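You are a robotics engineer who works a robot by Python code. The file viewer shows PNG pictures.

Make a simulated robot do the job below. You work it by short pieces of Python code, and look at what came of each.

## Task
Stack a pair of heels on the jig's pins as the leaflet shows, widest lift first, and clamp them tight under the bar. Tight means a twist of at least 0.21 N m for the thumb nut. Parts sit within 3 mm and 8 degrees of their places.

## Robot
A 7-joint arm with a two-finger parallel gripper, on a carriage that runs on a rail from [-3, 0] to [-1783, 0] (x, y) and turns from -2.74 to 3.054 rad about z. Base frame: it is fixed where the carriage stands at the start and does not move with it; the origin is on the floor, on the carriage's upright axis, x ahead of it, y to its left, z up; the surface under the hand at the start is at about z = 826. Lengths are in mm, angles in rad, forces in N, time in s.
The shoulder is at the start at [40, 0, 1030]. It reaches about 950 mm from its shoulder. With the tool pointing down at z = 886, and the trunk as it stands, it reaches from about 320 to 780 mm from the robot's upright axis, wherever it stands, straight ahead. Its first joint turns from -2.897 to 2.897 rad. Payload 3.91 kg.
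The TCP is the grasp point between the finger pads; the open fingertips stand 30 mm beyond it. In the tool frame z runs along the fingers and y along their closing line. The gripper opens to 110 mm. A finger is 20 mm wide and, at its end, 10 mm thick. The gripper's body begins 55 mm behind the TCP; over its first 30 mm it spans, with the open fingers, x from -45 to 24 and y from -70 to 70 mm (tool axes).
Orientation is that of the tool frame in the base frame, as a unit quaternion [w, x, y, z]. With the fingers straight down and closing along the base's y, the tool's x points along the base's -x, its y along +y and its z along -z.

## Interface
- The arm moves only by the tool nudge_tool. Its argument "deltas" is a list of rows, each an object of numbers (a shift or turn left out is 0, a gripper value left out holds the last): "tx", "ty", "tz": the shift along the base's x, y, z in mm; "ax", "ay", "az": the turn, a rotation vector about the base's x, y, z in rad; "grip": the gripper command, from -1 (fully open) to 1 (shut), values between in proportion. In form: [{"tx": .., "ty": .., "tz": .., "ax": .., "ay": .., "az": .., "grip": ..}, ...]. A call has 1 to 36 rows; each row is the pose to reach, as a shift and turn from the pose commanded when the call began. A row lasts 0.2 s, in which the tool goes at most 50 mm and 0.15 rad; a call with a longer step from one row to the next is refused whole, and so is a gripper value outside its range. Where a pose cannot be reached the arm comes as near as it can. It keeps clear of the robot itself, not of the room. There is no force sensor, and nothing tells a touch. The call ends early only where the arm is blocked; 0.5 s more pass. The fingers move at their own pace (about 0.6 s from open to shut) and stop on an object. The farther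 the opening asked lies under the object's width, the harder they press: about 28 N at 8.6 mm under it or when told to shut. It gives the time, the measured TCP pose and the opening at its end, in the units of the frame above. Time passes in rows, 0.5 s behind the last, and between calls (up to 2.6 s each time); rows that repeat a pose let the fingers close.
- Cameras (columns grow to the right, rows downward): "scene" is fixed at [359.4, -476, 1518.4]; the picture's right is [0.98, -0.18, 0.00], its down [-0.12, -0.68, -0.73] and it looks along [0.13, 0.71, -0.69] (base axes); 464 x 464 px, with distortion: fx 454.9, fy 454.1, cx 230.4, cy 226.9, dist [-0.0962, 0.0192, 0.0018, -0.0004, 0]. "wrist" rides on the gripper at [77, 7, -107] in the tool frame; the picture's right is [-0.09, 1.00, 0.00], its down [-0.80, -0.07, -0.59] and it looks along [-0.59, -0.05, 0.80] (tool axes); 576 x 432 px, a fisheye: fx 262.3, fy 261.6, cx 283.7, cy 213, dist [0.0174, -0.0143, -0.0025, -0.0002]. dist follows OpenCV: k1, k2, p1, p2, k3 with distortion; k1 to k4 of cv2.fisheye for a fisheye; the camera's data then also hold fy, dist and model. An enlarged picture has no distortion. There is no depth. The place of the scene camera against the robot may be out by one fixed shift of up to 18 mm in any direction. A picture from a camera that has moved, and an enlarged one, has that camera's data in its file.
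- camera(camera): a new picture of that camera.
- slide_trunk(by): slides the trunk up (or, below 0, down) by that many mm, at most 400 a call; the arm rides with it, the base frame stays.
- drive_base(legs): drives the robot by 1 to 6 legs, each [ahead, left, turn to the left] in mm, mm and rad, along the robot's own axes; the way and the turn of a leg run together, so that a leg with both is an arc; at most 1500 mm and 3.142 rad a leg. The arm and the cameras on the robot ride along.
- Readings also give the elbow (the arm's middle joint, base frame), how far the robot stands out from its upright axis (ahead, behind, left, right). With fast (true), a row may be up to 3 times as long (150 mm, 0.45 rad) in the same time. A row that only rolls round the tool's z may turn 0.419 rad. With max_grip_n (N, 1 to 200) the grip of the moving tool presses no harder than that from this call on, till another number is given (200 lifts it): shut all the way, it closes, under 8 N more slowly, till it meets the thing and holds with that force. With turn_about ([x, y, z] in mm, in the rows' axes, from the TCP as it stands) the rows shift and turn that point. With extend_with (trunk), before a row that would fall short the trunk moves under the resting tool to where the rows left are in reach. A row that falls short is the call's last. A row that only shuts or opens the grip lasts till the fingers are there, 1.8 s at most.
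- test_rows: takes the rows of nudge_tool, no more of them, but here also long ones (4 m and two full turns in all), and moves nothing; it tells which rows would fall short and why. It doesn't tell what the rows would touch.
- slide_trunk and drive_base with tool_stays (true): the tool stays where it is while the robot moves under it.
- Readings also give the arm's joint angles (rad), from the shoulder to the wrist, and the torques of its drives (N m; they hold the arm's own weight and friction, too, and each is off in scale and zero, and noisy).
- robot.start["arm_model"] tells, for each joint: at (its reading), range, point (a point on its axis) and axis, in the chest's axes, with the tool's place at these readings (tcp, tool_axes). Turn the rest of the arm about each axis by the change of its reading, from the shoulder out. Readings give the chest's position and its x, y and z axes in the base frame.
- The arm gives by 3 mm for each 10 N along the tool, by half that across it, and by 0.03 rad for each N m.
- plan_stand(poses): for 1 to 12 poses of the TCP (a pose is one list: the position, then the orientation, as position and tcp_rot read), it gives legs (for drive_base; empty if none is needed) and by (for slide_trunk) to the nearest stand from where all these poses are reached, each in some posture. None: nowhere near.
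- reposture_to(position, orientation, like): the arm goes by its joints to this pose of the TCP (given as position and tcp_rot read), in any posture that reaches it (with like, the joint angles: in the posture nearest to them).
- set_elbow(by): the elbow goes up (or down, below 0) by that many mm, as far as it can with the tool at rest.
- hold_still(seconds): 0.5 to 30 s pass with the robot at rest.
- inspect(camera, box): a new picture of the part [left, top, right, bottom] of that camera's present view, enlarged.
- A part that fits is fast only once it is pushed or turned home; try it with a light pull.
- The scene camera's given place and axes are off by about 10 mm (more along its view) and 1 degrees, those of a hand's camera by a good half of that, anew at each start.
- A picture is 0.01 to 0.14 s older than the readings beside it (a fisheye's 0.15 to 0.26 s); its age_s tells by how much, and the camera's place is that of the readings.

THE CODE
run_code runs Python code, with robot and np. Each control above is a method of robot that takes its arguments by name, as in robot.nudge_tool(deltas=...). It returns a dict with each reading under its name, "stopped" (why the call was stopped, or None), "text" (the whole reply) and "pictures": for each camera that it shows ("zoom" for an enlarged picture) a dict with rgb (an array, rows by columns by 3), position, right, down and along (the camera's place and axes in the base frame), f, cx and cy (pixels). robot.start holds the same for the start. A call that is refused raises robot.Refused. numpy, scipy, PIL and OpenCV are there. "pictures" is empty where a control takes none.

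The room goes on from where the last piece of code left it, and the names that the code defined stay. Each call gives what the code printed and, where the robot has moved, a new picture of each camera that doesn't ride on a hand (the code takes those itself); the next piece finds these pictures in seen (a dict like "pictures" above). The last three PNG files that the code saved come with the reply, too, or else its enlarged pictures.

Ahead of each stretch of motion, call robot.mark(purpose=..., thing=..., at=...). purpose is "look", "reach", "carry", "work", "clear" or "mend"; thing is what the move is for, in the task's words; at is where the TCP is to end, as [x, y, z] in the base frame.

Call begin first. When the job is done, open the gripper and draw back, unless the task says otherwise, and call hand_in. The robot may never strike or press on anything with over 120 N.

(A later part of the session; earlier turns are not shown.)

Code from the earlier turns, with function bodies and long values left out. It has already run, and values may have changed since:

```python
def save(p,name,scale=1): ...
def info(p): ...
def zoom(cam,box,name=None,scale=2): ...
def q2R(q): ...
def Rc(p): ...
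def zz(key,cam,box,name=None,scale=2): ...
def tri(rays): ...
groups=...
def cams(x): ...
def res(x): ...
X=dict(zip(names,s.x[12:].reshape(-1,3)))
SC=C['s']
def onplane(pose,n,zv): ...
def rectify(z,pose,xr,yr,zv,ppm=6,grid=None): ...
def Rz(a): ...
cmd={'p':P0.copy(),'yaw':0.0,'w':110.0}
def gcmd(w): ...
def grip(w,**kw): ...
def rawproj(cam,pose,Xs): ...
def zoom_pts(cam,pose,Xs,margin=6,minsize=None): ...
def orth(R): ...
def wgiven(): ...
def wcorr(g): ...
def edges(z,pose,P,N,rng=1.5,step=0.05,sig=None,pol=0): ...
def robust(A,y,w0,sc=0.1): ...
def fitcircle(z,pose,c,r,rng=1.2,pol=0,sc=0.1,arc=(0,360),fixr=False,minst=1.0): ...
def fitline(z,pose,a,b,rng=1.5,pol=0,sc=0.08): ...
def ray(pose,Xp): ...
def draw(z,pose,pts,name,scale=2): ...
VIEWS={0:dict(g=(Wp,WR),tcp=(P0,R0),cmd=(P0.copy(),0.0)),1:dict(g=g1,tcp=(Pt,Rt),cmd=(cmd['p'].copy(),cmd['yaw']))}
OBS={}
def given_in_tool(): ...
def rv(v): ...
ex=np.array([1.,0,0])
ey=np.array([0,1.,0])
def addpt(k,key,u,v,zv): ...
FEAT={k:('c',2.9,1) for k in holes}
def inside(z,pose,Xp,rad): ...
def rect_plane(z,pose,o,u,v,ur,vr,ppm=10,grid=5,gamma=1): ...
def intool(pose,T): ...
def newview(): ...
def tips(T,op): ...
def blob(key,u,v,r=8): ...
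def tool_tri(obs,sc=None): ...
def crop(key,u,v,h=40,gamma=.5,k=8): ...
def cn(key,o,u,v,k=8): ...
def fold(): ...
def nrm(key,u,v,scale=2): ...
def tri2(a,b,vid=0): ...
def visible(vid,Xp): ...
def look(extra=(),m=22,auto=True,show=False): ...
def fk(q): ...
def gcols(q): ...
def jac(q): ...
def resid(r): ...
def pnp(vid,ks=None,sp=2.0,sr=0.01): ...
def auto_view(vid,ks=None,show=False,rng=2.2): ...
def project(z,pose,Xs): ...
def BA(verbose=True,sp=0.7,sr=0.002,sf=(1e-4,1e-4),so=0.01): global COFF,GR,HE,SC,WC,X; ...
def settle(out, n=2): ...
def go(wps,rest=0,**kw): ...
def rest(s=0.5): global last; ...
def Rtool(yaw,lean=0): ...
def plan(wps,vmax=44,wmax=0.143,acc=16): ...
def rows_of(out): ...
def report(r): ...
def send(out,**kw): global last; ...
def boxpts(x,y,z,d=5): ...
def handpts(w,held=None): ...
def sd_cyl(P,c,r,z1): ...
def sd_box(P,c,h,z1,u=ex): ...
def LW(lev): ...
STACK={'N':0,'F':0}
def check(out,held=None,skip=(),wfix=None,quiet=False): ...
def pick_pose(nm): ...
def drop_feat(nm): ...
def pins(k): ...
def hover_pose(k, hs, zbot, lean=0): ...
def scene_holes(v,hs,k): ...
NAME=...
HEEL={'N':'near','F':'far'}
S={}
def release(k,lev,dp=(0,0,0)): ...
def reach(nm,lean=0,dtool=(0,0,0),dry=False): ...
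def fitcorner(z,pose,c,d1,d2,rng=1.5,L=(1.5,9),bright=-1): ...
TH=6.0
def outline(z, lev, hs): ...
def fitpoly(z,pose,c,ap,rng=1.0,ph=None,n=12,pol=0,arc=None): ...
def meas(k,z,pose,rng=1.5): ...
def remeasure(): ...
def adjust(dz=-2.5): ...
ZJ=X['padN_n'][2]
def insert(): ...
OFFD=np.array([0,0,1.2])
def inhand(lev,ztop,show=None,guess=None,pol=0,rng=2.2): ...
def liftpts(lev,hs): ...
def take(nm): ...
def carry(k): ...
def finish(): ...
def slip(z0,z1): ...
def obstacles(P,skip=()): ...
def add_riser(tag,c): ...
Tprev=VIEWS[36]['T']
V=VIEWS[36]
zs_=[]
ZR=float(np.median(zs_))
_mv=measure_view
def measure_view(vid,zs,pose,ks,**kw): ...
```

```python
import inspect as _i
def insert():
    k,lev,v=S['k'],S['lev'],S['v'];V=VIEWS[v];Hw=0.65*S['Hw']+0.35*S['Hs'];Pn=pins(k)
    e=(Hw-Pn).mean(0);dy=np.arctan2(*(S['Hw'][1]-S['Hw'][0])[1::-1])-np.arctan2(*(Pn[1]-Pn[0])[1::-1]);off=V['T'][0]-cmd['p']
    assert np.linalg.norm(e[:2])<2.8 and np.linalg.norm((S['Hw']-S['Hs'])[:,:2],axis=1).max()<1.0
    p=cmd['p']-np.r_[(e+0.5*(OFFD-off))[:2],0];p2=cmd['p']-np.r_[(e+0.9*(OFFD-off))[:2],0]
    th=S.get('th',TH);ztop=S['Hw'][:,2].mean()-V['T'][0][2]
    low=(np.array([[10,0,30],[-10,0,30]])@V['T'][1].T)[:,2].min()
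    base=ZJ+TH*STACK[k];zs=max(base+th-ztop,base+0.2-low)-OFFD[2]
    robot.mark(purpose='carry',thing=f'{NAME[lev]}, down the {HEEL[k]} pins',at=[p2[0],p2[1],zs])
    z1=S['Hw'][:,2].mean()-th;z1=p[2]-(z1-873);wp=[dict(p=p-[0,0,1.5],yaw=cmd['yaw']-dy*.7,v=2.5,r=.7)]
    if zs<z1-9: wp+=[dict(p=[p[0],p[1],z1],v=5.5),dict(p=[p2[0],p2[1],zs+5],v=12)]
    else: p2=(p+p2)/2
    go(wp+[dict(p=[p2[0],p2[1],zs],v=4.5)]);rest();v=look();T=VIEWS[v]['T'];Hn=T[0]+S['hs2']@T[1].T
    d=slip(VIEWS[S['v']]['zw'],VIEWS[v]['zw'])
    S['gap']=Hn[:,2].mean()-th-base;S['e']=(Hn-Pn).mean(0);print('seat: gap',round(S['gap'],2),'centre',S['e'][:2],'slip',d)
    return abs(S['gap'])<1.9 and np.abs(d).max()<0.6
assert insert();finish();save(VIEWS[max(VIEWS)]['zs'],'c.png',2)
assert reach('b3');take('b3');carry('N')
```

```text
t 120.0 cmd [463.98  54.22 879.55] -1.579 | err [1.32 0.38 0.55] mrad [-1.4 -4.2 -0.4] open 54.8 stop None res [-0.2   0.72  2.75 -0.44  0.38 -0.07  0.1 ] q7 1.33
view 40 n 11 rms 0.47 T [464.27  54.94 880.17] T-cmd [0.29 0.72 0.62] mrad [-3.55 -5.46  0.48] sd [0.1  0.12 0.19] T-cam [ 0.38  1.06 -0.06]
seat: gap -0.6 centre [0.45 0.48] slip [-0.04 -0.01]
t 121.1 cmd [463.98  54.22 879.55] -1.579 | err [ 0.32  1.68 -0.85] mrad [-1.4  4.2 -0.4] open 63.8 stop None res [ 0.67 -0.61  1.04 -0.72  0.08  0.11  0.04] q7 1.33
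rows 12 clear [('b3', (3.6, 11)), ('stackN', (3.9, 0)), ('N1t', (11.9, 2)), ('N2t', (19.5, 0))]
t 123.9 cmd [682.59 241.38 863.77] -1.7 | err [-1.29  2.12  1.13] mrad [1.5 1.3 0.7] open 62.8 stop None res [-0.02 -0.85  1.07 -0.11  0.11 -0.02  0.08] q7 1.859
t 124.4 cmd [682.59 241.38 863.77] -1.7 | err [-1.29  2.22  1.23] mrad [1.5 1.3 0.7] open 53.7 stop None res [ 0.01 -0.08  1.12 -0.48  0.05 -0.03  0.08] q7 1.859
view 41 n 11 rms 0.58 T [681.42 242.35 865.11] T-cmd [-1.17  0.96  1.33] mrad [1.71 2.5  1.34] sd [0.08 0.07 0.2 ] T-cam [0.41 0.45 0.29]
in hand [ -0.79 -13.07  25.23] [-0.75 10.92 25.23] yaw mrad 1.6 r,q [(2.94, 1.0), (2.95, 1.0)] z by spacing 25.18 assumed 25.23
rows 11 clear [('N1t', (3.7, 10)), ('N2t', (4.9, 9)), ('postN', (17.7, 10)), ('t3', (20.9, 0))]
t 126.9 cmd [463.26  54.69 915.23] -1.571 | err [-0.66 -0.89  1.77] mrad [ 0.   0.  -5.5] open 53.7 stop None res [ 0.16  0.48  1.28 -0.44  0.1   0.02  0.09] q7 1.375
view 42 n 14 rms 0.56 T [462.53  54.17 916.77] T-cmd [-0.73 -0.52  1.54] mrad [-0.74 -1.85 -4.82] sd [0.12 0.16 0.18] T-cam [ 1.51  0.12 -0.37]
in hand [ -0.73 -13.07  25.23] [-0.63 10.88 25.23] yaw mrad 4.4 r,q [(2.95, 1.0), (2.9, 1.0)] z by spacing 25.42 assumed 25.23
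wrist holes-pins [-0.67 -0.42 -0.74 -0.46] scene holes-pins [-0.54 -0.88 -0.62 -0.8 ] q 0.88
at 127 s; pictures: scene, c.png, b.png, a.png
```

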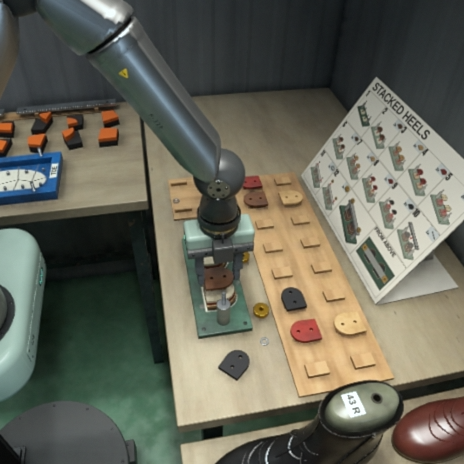

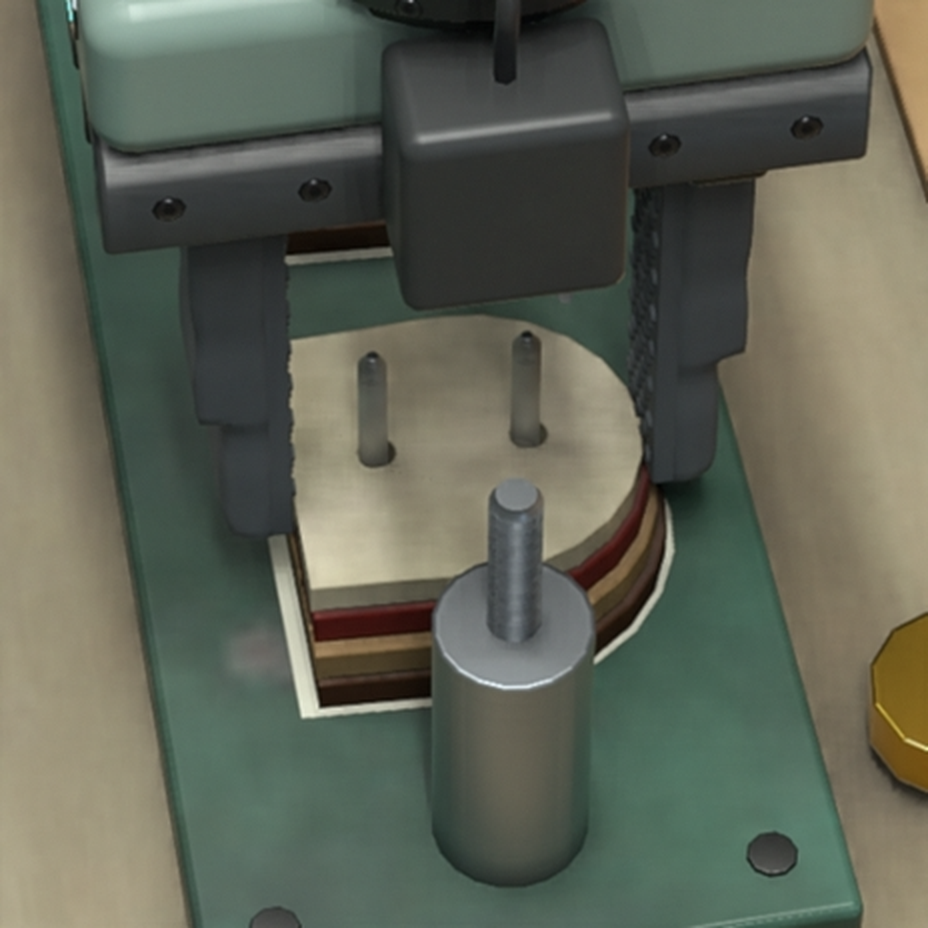

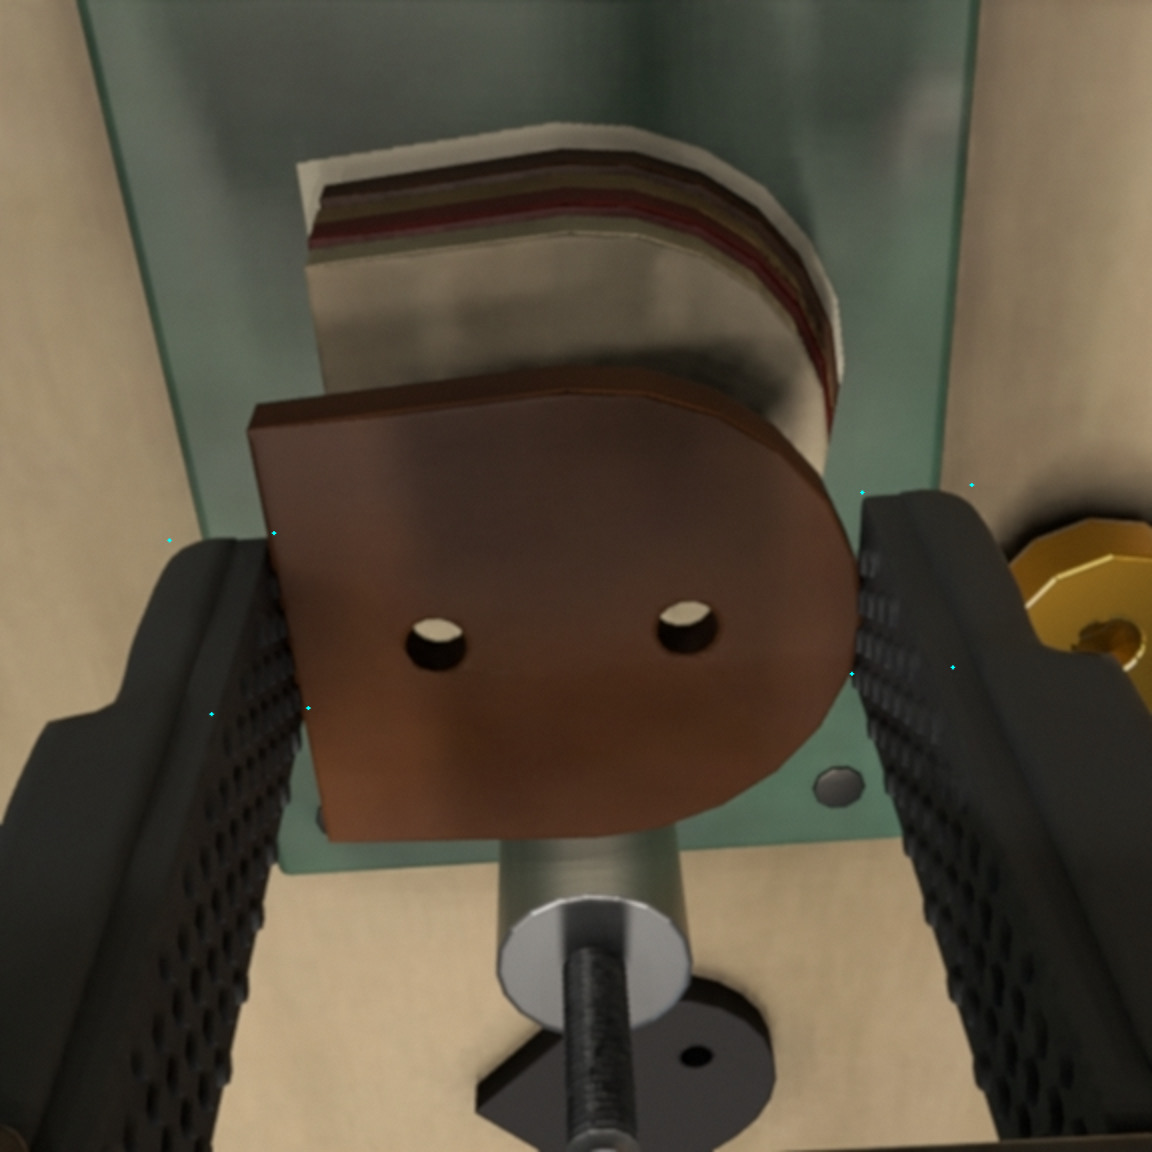

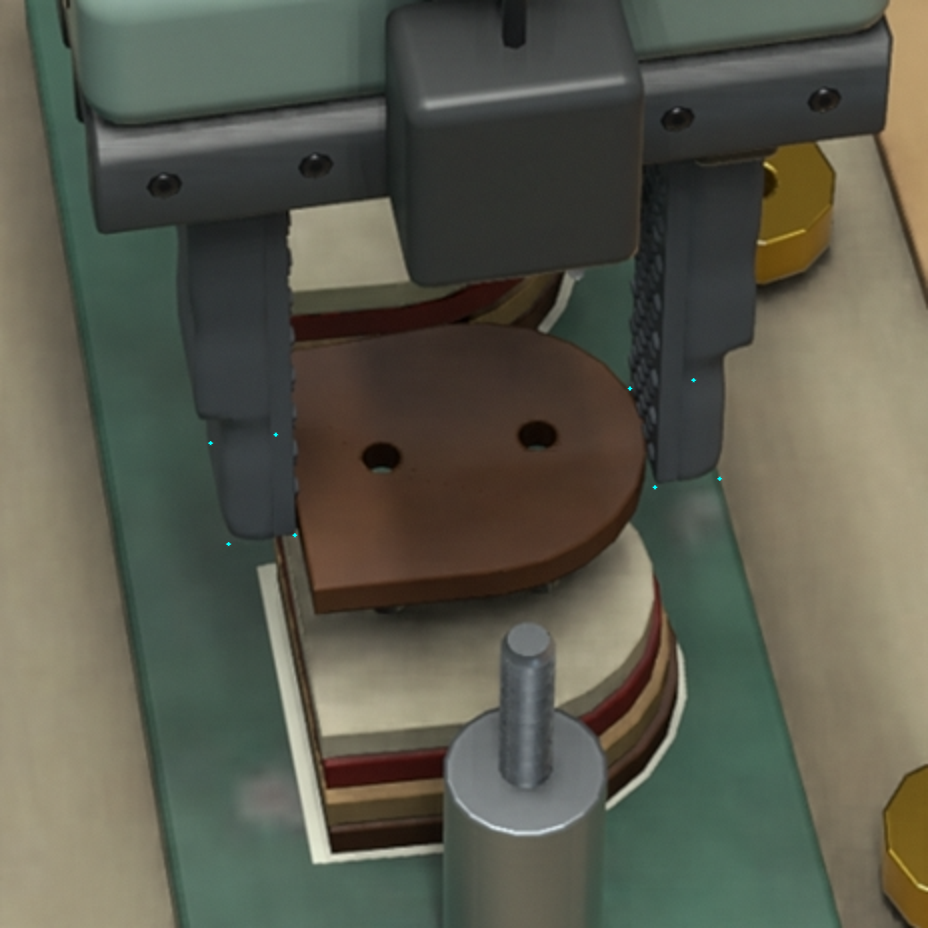

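```python
assert insert();finish();save(VIEWS[max(VIEWS)]['zs'],'c.png',2)
assert reach('b4');take('b4');carry('F')
```

```text
t 128.7 cmd [463.26  54.81 886.07] -1.57 | err [-0.36 -1.01  1.33] mrad [ 1.4 -1.4  1.5] open 53.7 stop None res [ 0.45  0.52  1.24  0.05  0.12 -0.23  0.05] q7 1.332
view 43 n 12 rms 0.42 T [463.07  54.03 886.75] T-cmd [-0.19 -0.78  0.68] mrad [-1.71 -1.53  2.52] sd [0.1  0.13 0.19] T-cam [-0.39 -0.66 -0.27]
seat: gap -0.52 centre [-0.16 -0.62] slip [ 0.01 -0.  ]
t 129.7 cmd [463.26  54.81 886.07] -1.57 | err [-0.16 -0.81  0.43] mrad [ 0.   0.  -1.3] open 62.4 stop None res [ 0.   -0.48  0.74 -0.29  0.03 -0.03  0.06] q7 1.33
rows 27 clear [('b4', (3.6, 26)), ('stackN', (4.0, 0)), ('N1t', (15.7, 1)), ('N2t', (18.1, 0))]
t 135.5 cmd [596.75 319.2  863.78] 1.533 | err [-0.35  0.8   1.42] mrad [-0.1 -5.7 -2. ] open 62.4 stop None res [ 0.07 -0.81  0.57 -0.1   0.01 -0.02  0.07] q7 -0.796
t 136.1 cmd [596.75 319.2  863.78] 1.533 | err [-0.35  0.8   1.42] mrad [-0.1 -5.7 -2. ] open 53.6 stop None res [ 0.31 -0.34  0.68 -0.24  0.05  0.06  0.1 ] q7 -0.796
view 44 n 8 rms 0.57 T [596.1  320.71 864.66] T-cmd [-0.65  1.51  0.88] mrad [-2.33 -1.98  0.75] sd [0.1  0.1  0.09] T-cam [-0.55  1.17  0.42]
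in hand [  1.22 -12.98  24.78] [ 1.2  11.03 24.78] yaw mrad -0.8 r,q [(2.97, 0.94), (2.97, 0.77)] z by spacing 24.6 assumed 24.78
rows 26 clear [('F1t', (3.7, 25)), ('F2t', (4.9, 24)), ('postF', (17.7, 25)), ('r1', (20.6, 0))]
t 141.6 cmd [463.11 144.73 914.78] -1.569 | err [0.69 0.37 0.82] mrad [ 0.  -2.8  1.4] open 53.2 stop None res [-0.04 -0.03  0.98 -0.9  -0.03  0.1   0.11] q7 1.587
view 45 n 19 rms 0.34 T [463.42 145.06 915.92] T-cmd [0.31 0.33 1.13] mrad [ 0.64 -2.64  1.12] sd [0.12 0.11 0.21] T-cam [ 0.04  1.7  -1.12]
in hand [  1.3  -13.04  24.78] [ 1.28 10.91 24.78] yaw mrad -0.9 r,q [(2.95, 0.96), (2.94, 1.0)] z by spacing 24.9 assumed 24.78
wrist holes-pins [0.38 0.41 0.19 0.44] scene holes-pins [0.62 0.36 0.44 0.49] q 1.0
at 142 s; pictures: scene, c.png, b.png, a.png
```

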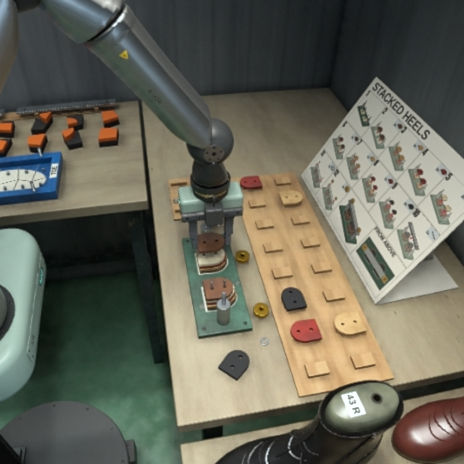

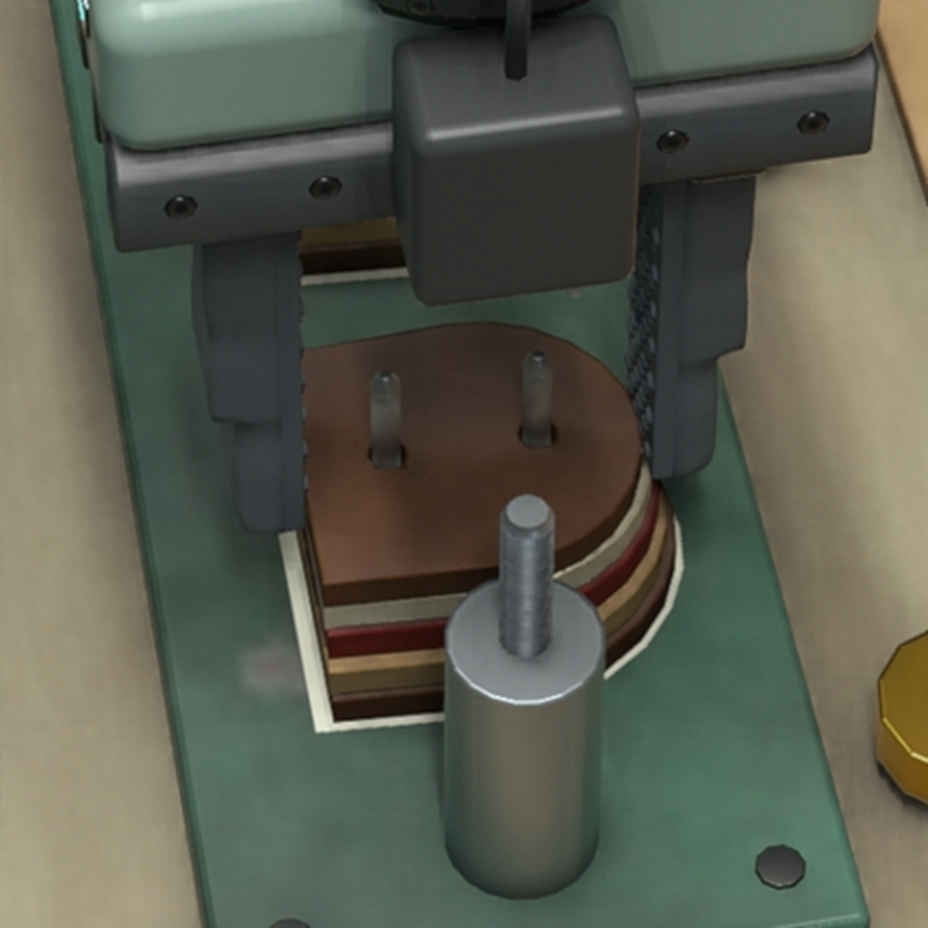

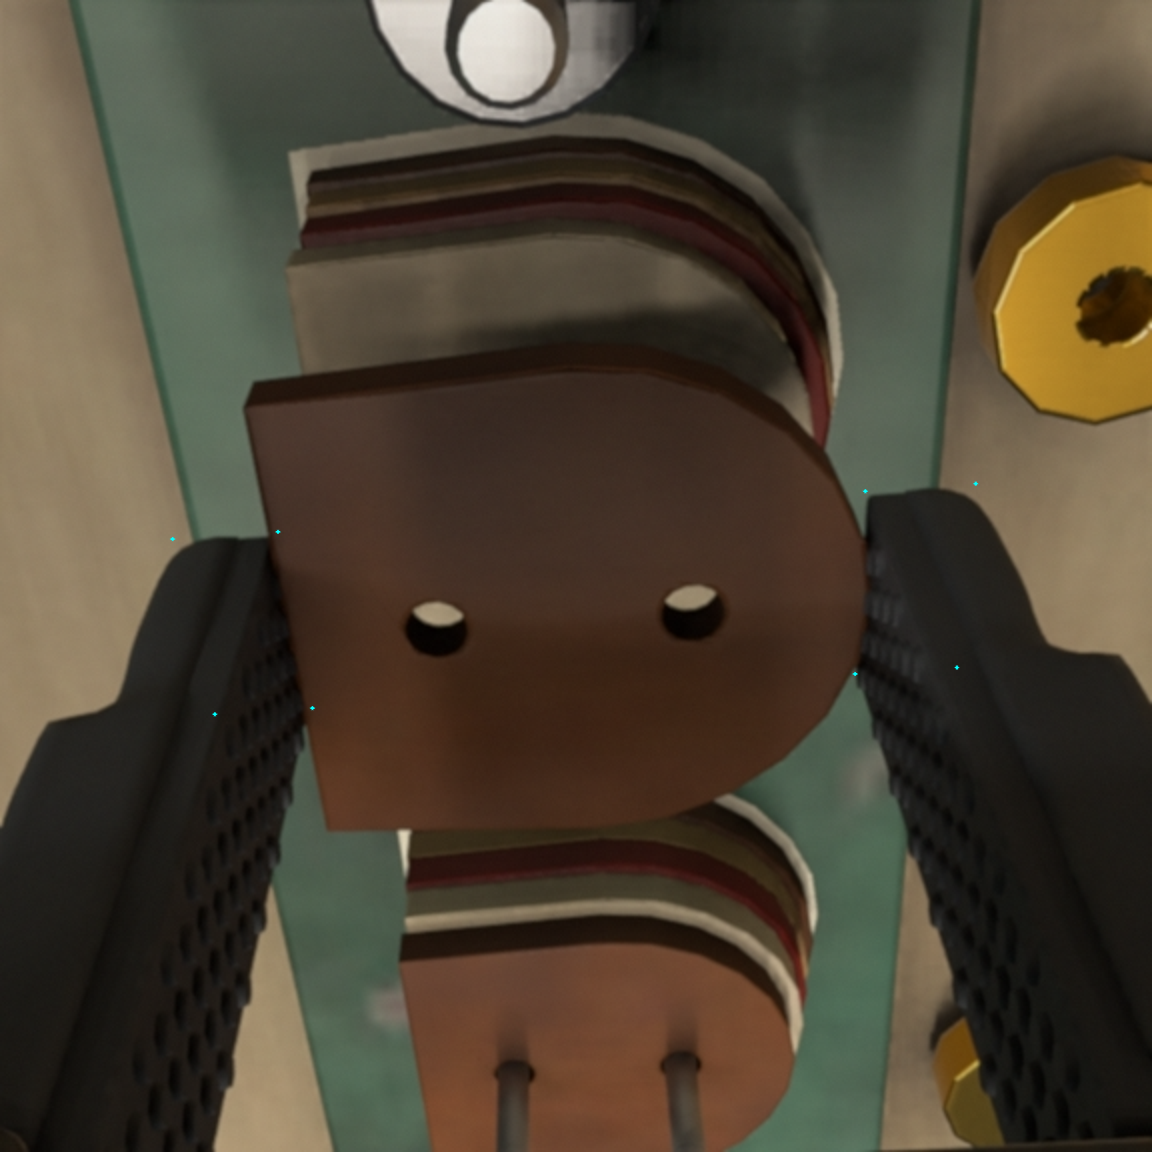

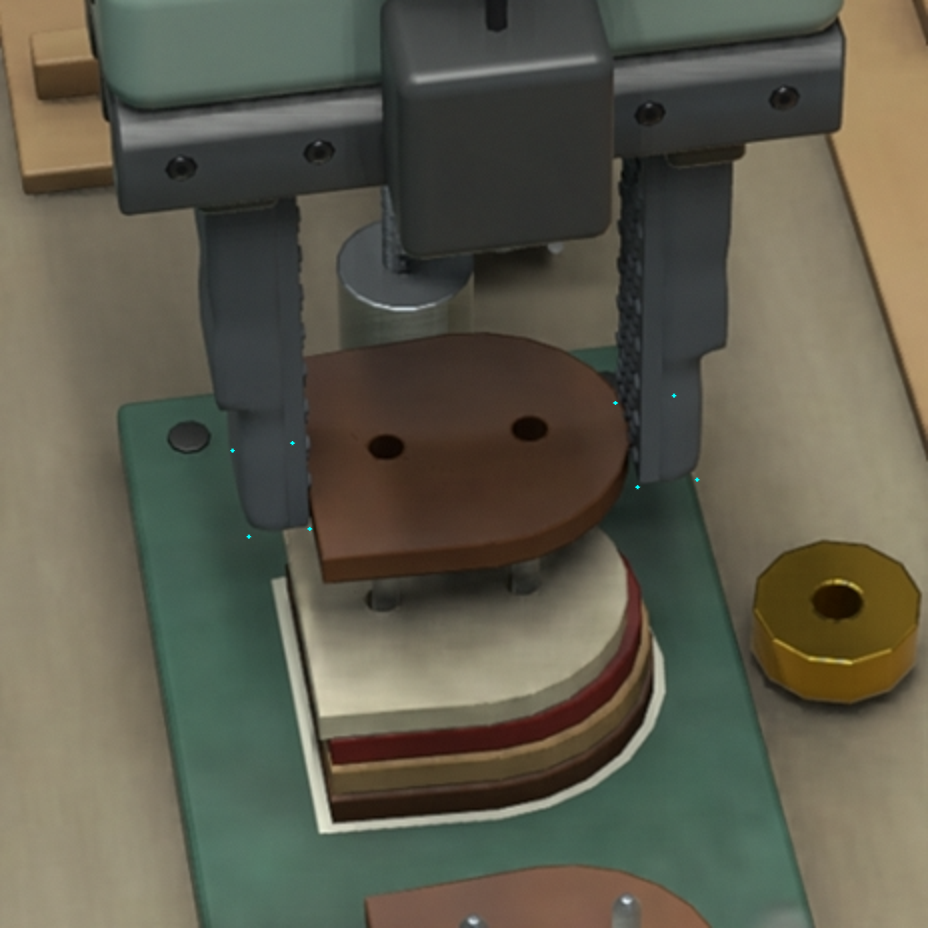

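```python
assert insert();finish();save(VIEWS[max(VIEWS)]['zs'],'c.png',2)
assert reach('t3');take('t3');carry('F')
```

```text
t 143.5 cmd [463.02 144.6  885.62] -1.57 | err [ 1.08 -0.1   0.88] mrad [-1.4 -1.4  2.1] open 53.2 stop None res [ 0.68  1.24  0.94 -0.09  0.11  0.04  0.01] q7 1.552
view 46 n 15 rms 0.39 T [463.4  144.31 886.58] T-cmd [ 0.38 -0.29  0.96] mrad [ 0.56 -0.19  2.32] sd [0.07 0.07 0.12] T-cam [ 0.94  0.77 -0.27]
seat: gap -0.24 centre [ 0.2  -0.32] slip [0.01 0.04]
t 144.6 cmd [463.02 144.6  885.62] -1.57 | err [ 1.08 -0.1   0.78] mrad [0.  0.  2.1] open 62.5 stop None res [ 0.49 -0.44  0.76 -0.3   0.01 -0.05  0.07] q7 1.552
rows 12 clear [('t3', (3.6, 11)), ('stackF', (3.9, 0)), ('studF', (8.6, 3)), ('postF', (10.2, 3))]
t 147.5 cmd [684.47 312.28 863.78] -1.572 | err [-0.77 -0.08  1.22] mrad [0.  0.  3.9] open 60.4 stop None res [ 0.77 -0.24  0.99 -0.55  0.02  0.07  0.07] q7 1.883
t 148.0 cmd [684.47 312.28 863.78] -1.572 | err [-0.67 -0.18  1.12] mrad [0.  0.  3.9] open 52.1 stop None res [0.08 0.07 0.83 0.03 0.04 0.05 0.02] q7 1.883
view 47 n 3 rms 0.02 T [683.18 312.76 864.84] T-cmd [-1.29  0.48  1.06] mrad [ 2.16 -1.18  2.7 ] sd [0.38 0.24 1.33] T-cam [-1.28  0.34  0.52]
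in hand [ -0.78 -12.54  24.96] [-0.75 11.53 24.96] yaw mrad 1.3 r,q [(2.95, 1.0), (2.96, 1.0)] z by spacing 24.5 assumed 24.96
in hand [ -0.58 -12.5   24.64] [-0.55 11.51 24.64] yaw mrad 1.3 r,q [(2.94, 1.0), (2.96, 1.0)] z by spacing 24.49 assumed 24.64
rows 11 clear [('F1t', (3.7, 10)), ('F2t', (5.0, 9)), ('postF', (17.0, 8)), ('stackF', (22.0, 10))]
t 150.5 cmd [462.63 146.5  914.64] -1.571 | err [-1.43 -0.6   2.66] mrad [0.  0.  3.5] open 52.1 stop None res [ 0.89 -0.13  0.61 -0.81  0.02  0.1   0.05] q7 1.576
view 48 n 19 rms 0.33 T [461.01 145.32 916.28] T-cmd [-1.62 -1.18  1.65] mrad [0.9  0.17 2.19] sd [0.11 0.11 0.2 ] T-cam [-0.39  0.73 -0.25]
in hand [ -0.52 -12.37  24.64] [-0.48 11.63 24.64] yaw mrad 1.7 r,q [(2.94, 1.0), (2.94, 1.0)] z by spacing 24.54 assumed 24.64
wrist holes-pins [-1.42 -1.13 -1.57 -1.07] scene holes-pins [-1.14 -1.15 -1.34 -1.28] q 1.0
at 151 s; pictures: scene, c.png, b.png, a.png
```

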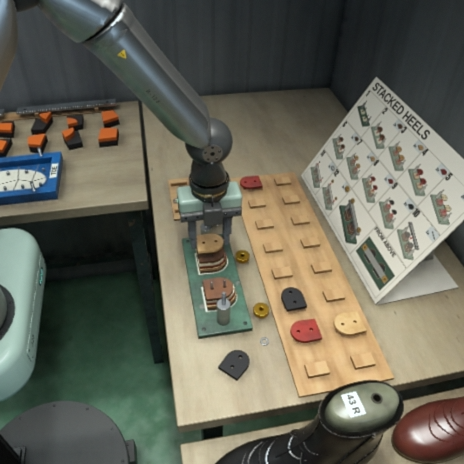

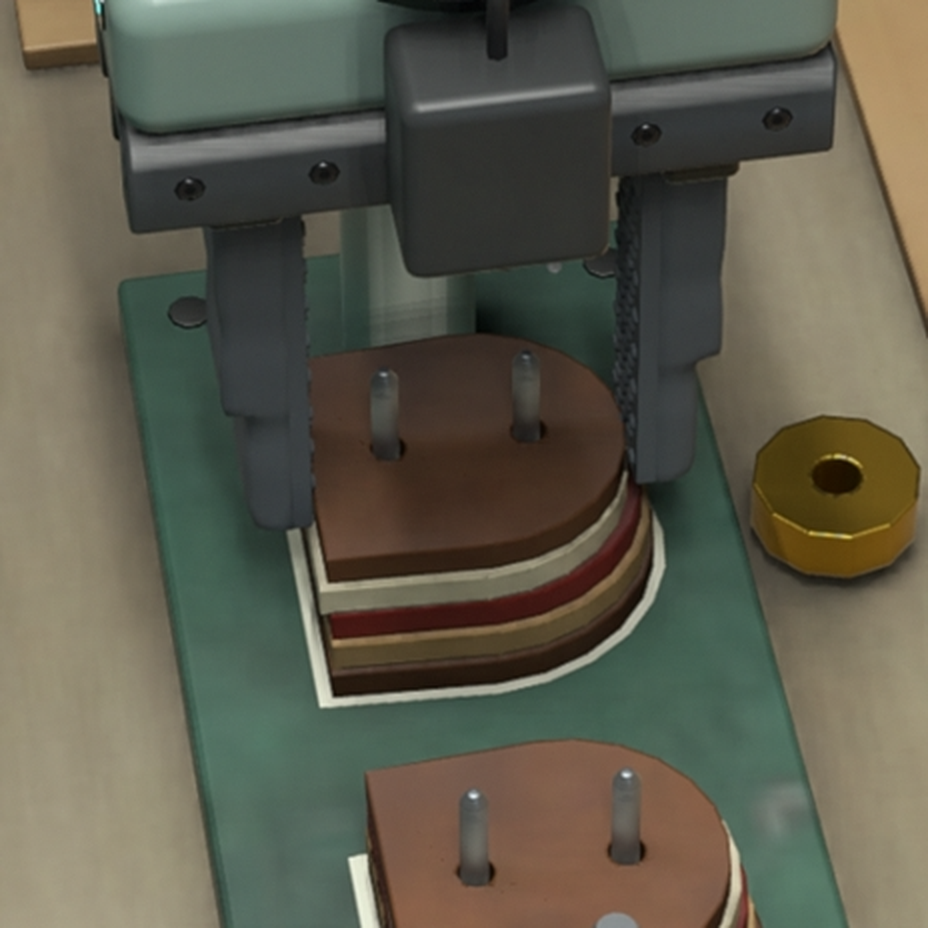

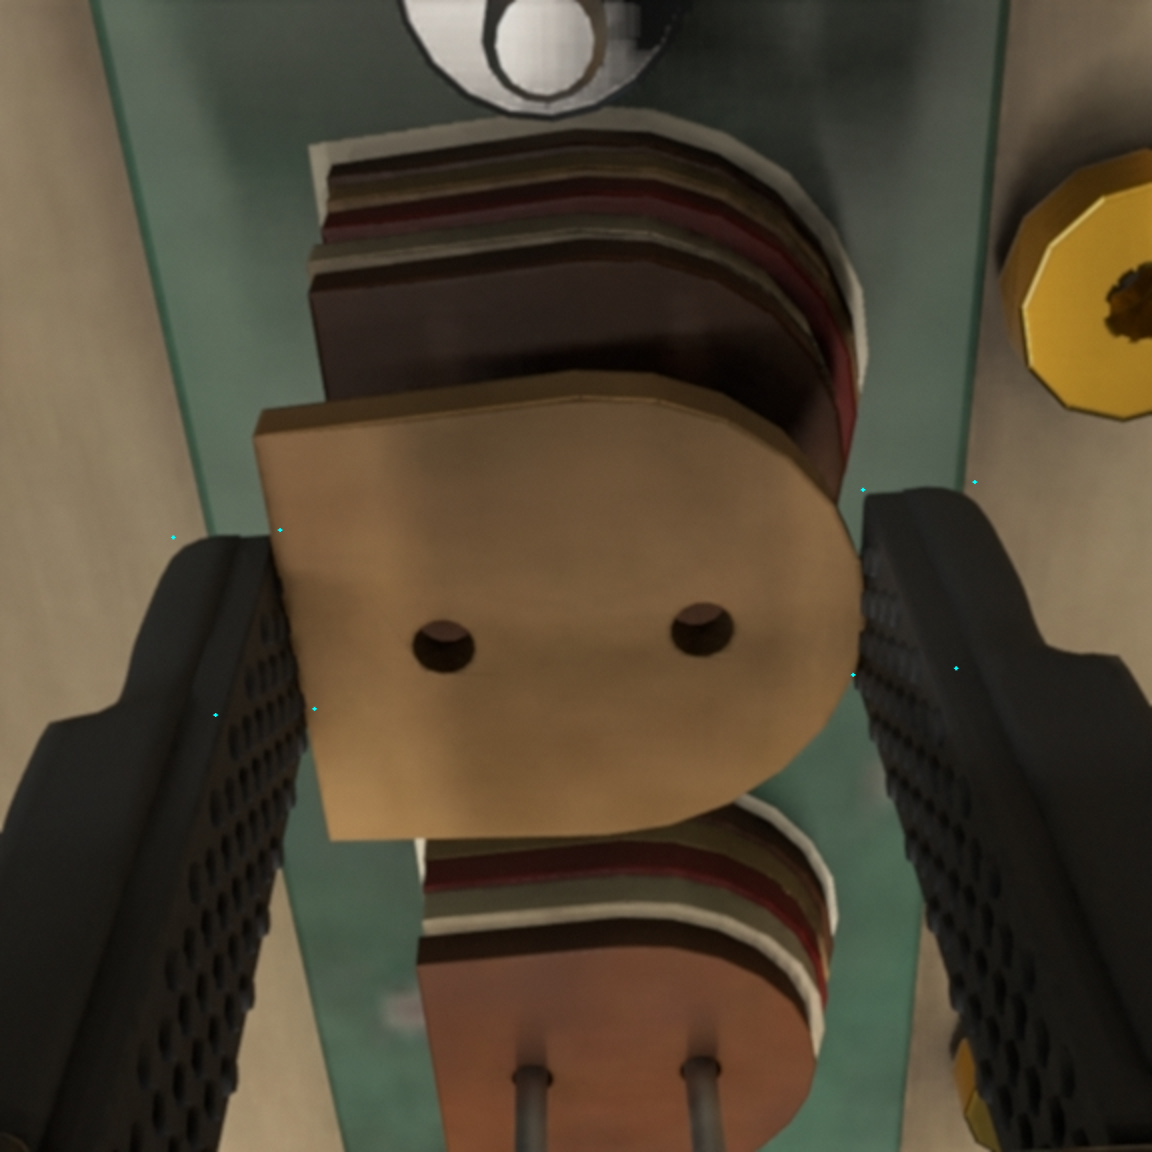

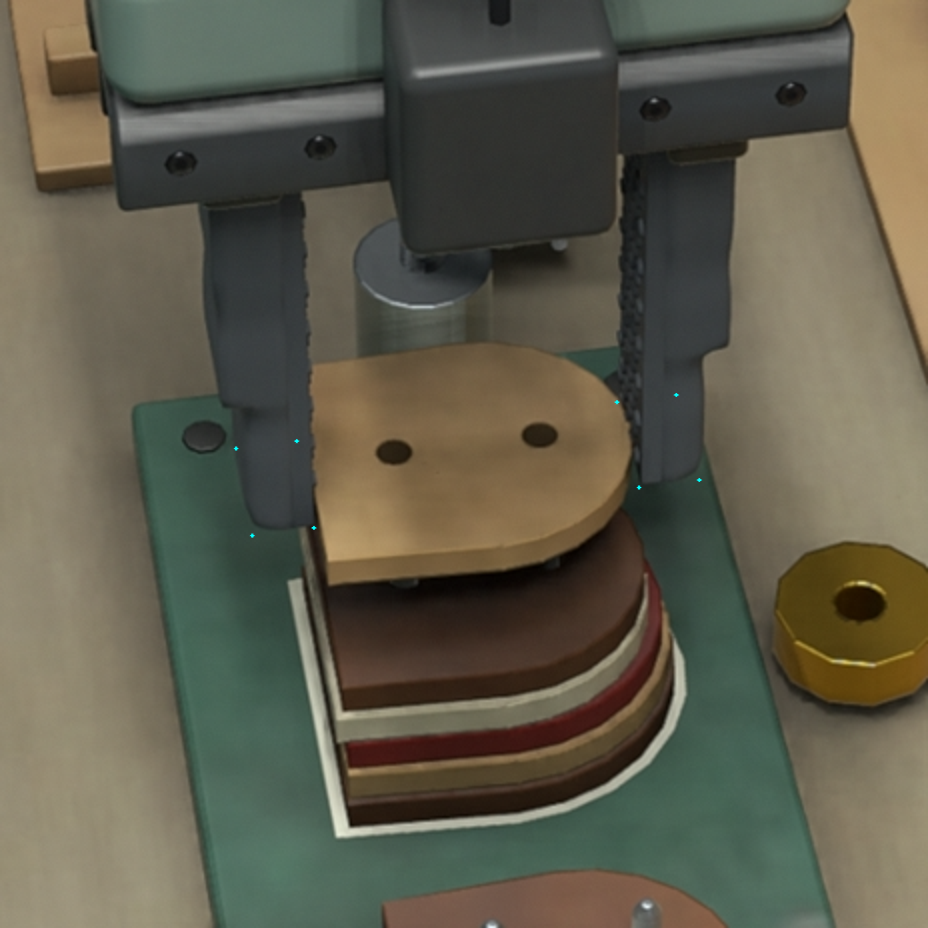

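```python
assert insert();finish();save(VIEWS[max(VIEWS)]['zs'],'c.png',2)
assert reach('t4');take('t4');carry('N')
```

```text
t 152.3 cmd [462.58 146.57 891.47] -1.573 | err [-0.08  0.53  0.43] mrad [-2.8  0.   2.5] open 52.1 stop None res [-0.75 -0.03  1.99 -1.19  0.31 -0.05  0.07] q7 1.557
view 49 n 16 rms 0.3 T [462.25 147.13 892.85] T-cmd [-0.33  0.55  1.38] mrad [-1.43  0.69  4.38] sd [0.07 0.07 0.12] T-cam [ 0.08 -0.41  0.44]
seat: gap 0.19 centre [-0.27  0.65] slip [-0.05 -0.01]
t 153.4 cmd [462.58 146.57 891.47] -1.573 | err [-0.08  1.13  1.23] mrad [-2.8  0.   5.3] open 61.4 stop None res [ 0.62 -0.69  1.1  -0.32  0.13  0.06  0.04] q7 1.559
rows 28 clear [('t4', (3.6, 26)), ('stackF', (3.8, 0)), ('F1t', (15.2, 1)), ('F2t', (16.7, 0))]
t 159.4 cmd [684.21 -52.2  863.82] 1.586 | err [ 0.99 -0.2   0.78] mrad [ 4.3 -1.4 -0.6] open 61.4 stop None res [ 0.05 -0.88  0.37 -0.12  0.03 -0.03  0.08] q7 -1.459
t 160.0 cmd [684.21 -52.2  863.82] 1.586 | err [ 0.89 -0.    0.98] mrad [ 4.3 -1.4 -0.6] open 52.0 stop None res [ 0.59 -0.37  0.75 -0.48  0.01  0.07  0.09] q7 -1.459
view 50 n 4 rms 0.2 T [684.24 -51.8  864.08] T-cmd [0.03 0.4  0.26] mrad [6.15 1.02 2.76] sd [0.18 0.28 0.39] T-cam [-0.1   0.94 -1.2 ]
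in hand [  0.34 -12.24  24.16] [ 0.28 11.66 24.16] yaw mrad -2.4 r,q [(2.91, 1.0), (2.92, 1.0)] z by spacing 24.56 assumed 24.16
in hand [  0.17 -12.28  24.44] [ 0.11 11.68 24.44] yaw mrad -2.3 r,q [(2.92, 1.0), (2.93, 1.0)] z by spacing 24.57 assumed 24.44
rows 27 clear [('N1t', (3.7, 26)), ('N2t', (4.9, 25)), ('postN', (18.1, 24)), ('r4', (21.3, 0))]
t 165.9 cmd [462.48  53.78 914.44] -1.567 | err [-0.88 -0.98  0.86] mrad [2.8 0.  0.5] open 52.1 stop None res [ 0.72  0.07  0.89 -0.46 -0.01 -0.03  0.03] q7 1.363
view 51 n 12 rms 0.51 T [461.63  53.45 914.87] T-cmd [-0.84 -0.33  0.43] mrad [ 1.92 -0.76  2.63] sd [0.16 0.16 0.21] T-cam [ 0.26 -0.11  1.32]
in hand [  0.1  -12.34  24.44] [ 0.17 11.65 24.44] yaw mrad 2.8 r,q [(2.92, 1.0), (2.88, 1.0)] z by spacing 24.39 assumed 24.44
wrist holes-pins [-0.86 -0.38 -0.88 -0.19] scene holes-pins [-0.79 -0.48 -0.83 -0.36] q 1.0
at 166 s; pictures: scene, c.png, b.png, a.png
```

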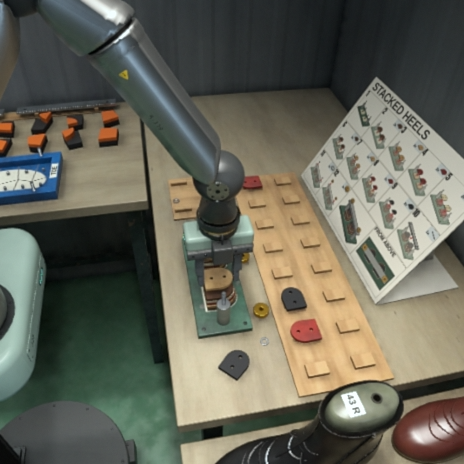

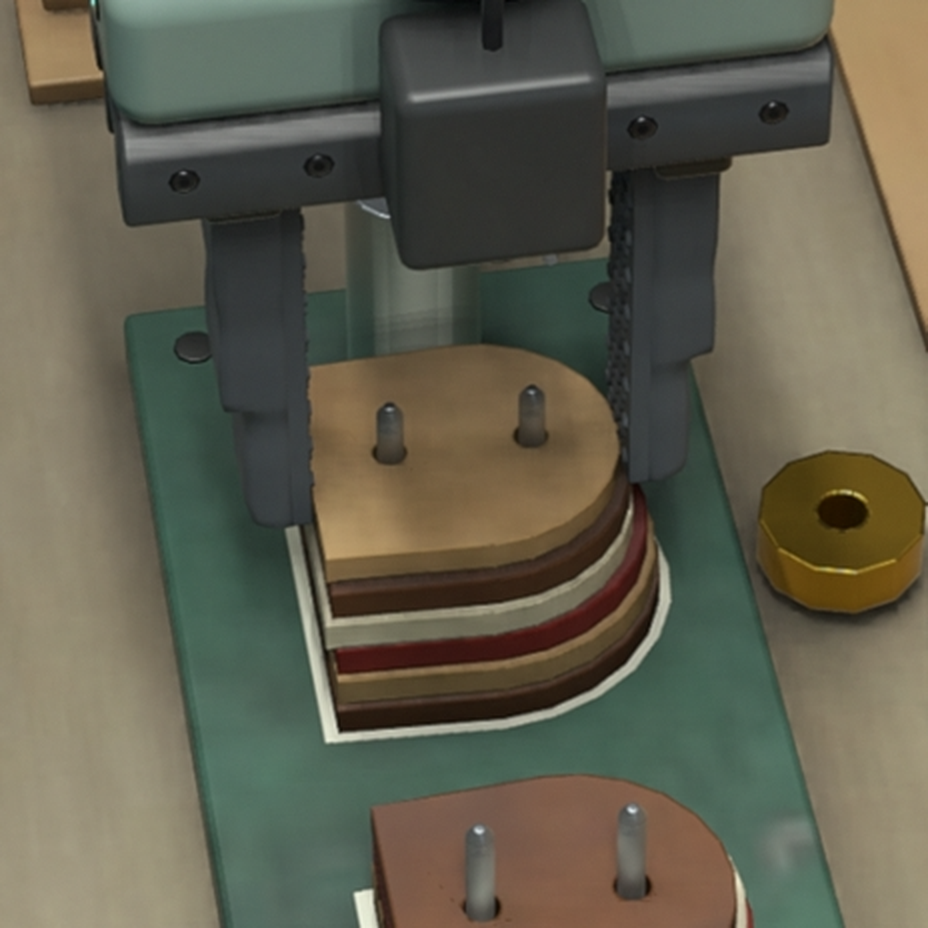

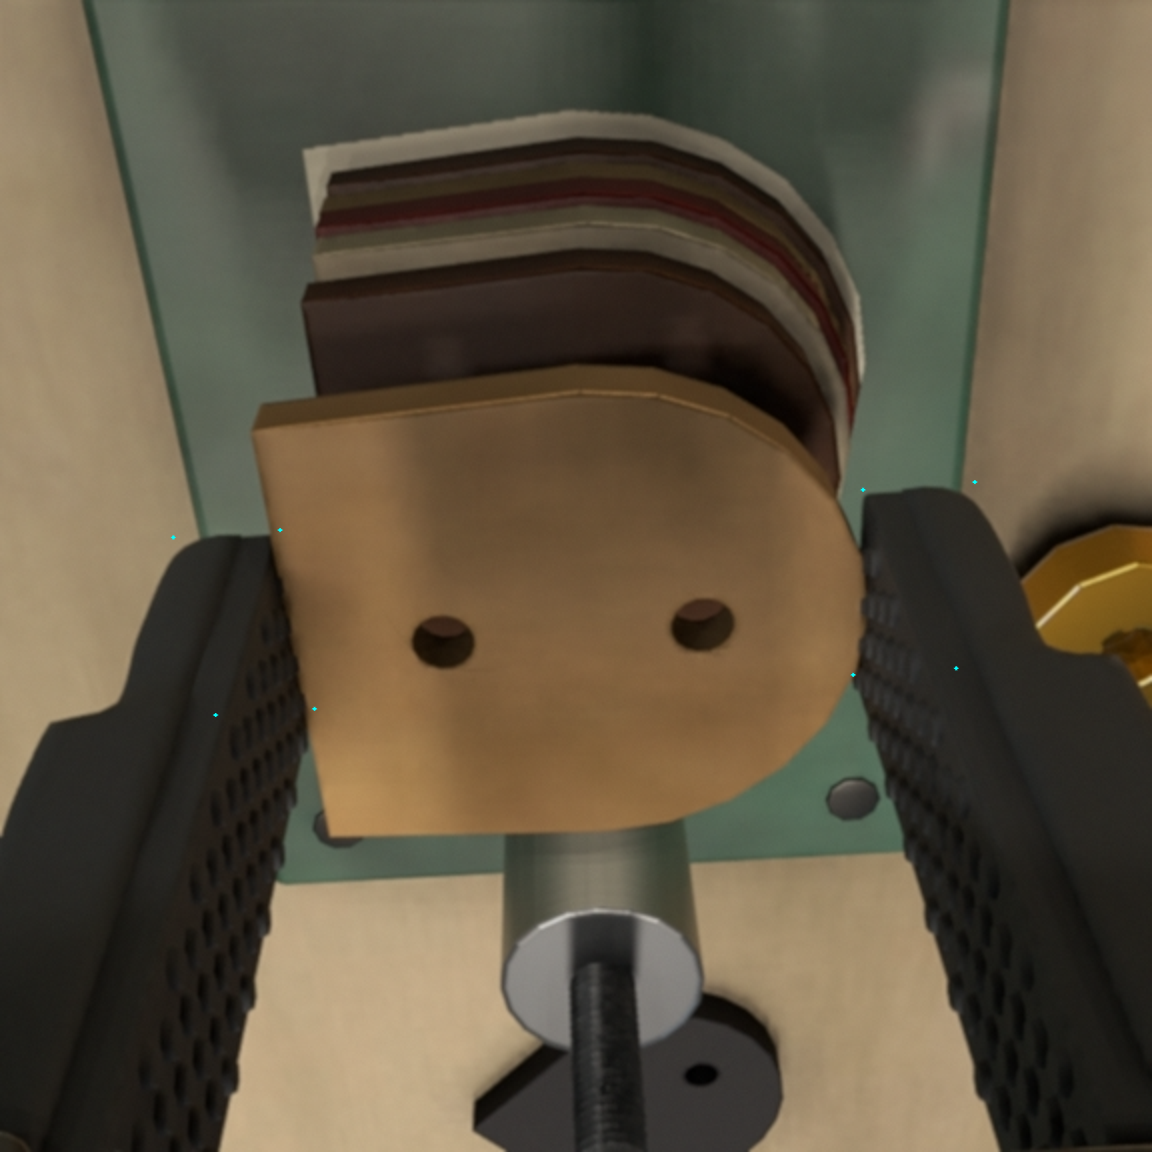

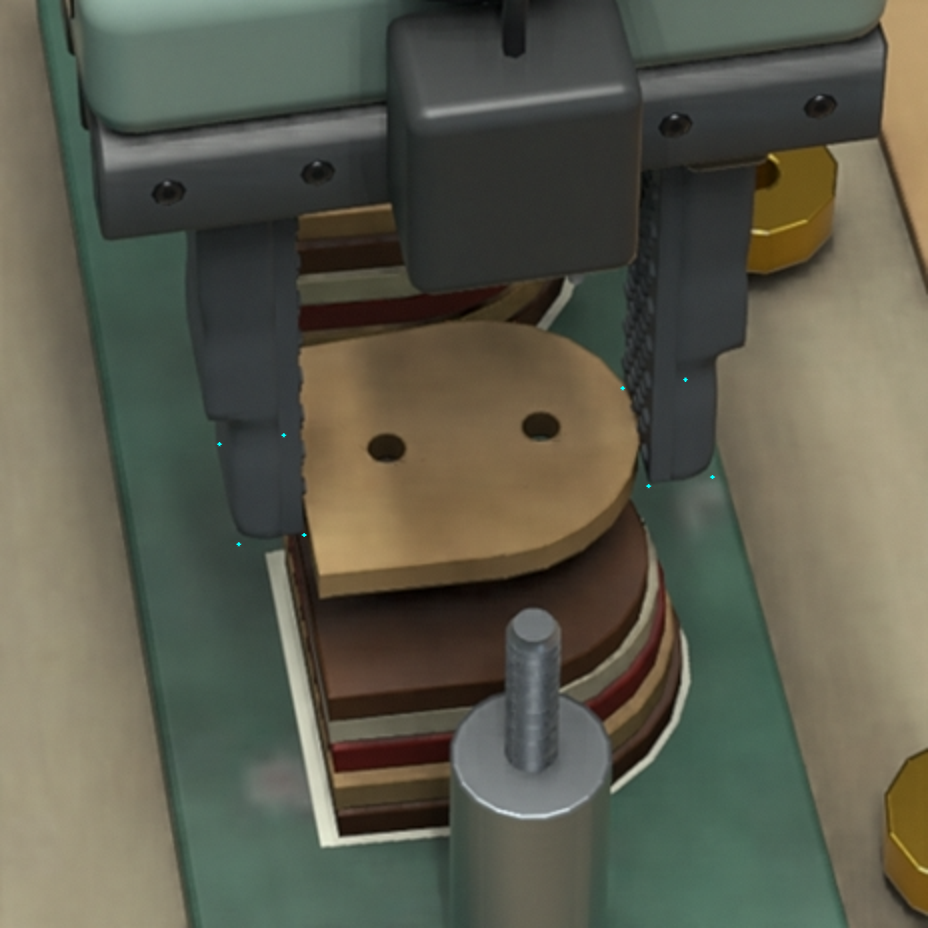

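```python
assert insert();finish();save(VIEWS[max(VIEWS)]['zs'],'c.png',2)
assert reach('r4');take('r4');carry('N')
```

```text
t 167.7 cmd [462.57  53.82 891.28] -1.572 | err [0.63 0.28 0.82] mrad [ 2.8 -2.8 -1.2] open 52.1 stop None res [ 1.01  0.8   1.25  1.1   0.04 -0.02  0.08] q7 1.34
view 52 n 12 rms 0.46 T [462.6   53.92 891.75] T-cmd [0.03 0.1  0.47] mrad [ 0.95 -2.17  0.03] sd [0.13 0.12 0.22] T-cam [-0.91  0.3   0.13]
seat: gap -0.73 centre [0.13 0.16] slip [-0.02  0.01]
t 168.8 cmd [462.57  53.82 891.28] -1.572 | err [-0.67 -1.12  0.02] mrad [ 2.8 -2.8 -1.2] open 61.0 stop None res [ 0.01 -0.84  0.96 -0.51  0.01 -0.02  0.06] q7 1.339
rows 27 clear [('r4', (3.6, 25)), ('stackN', (3.9, 0)), ('N1t', (14.7, 1)), ('N2t', (16.7, 0))]
t 174.6 cmd [600.65 -52.56 863.81] 1.572 | err [-1.05  0.76  0.39] mrad [1.4 7.1 0.6] open 59.8 stop None res [-0.08 -0.56  0.41 -0.36 -0.01 -0.03  0.13] q7 -1.384
t 175.1 cmd [600.65 -52.56 863.81] 1.572 | err [-0.95  0.86  0.09] mrad [-1.4 -1.4  2. ] open 50.6 stop None res [ 0.26 -0.05  0.71 -0.72  0.03  0.15  0.04] q7 -1.382
view 53 n 3 rms 0.38 T [599.51 -49.95 863.4 ] T-cmd [-1.14  2.61 -0.42] mrad [-5.45 -0.76  5.68] sd [0.32 0.6  1.09] T-cam [-0.07  2.79 -0.59]
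in hand [  2.02 -11.73  23.48] [ 1.88 12.34 23.48] yaw mrad -5.7 r,q [(3.15, 0.77), (2.93, 1.0)] z by spacing 23.04 assumed 23.48
in hand [  2.26 -11.68  23.18] [ 2.07 12.3  23.18] yaw mrad -7.6 r,q [(3.14, 0.77), (2.92, 1.0)] z by spacing 23.18 assumed 23.18
rows 27 clear [('N1t', (3.7, 26)), ('N2t', (5.0, 25)), ('stackN', (15.1, 26)), ('postN', (19.0, 24))]
t 180.8 cmd [461.89  51.75 913.18] -1.562 | err [-1.49  0.45  2.52] mrad [ 2.8 -2.8  2.3] open 50.6 stop None res [ 0.16  0.07  0.61 -0.81 -0.    0.12  0.06] q7 1.356
view 54 n 10 rms 0.53 T [460.85  52.68 914.76] T-cmd [-1.03  0.92  1.58] mrad [ 4.26 -2.09  3.36] sd [0.18 0.22 0.22] T-cam [-0.23 -0.3  -0.3 ]
in hand [  2.19 -11.5   23.18] [ 2.16 12.23 23.18] yaw mrad -1.0 r,q [(2.91, 0.98), (2.86, 1.0)] z by spacing 24.47 assumed 23.18
wrist holes-pins [-0.8   0.92 -1.08  1.15] scene holes-pins [-0.78 -0.68 -0.86 -0.46] q 0.85
at 181 s; pictures: scene, c.png, b.png, a.png
```

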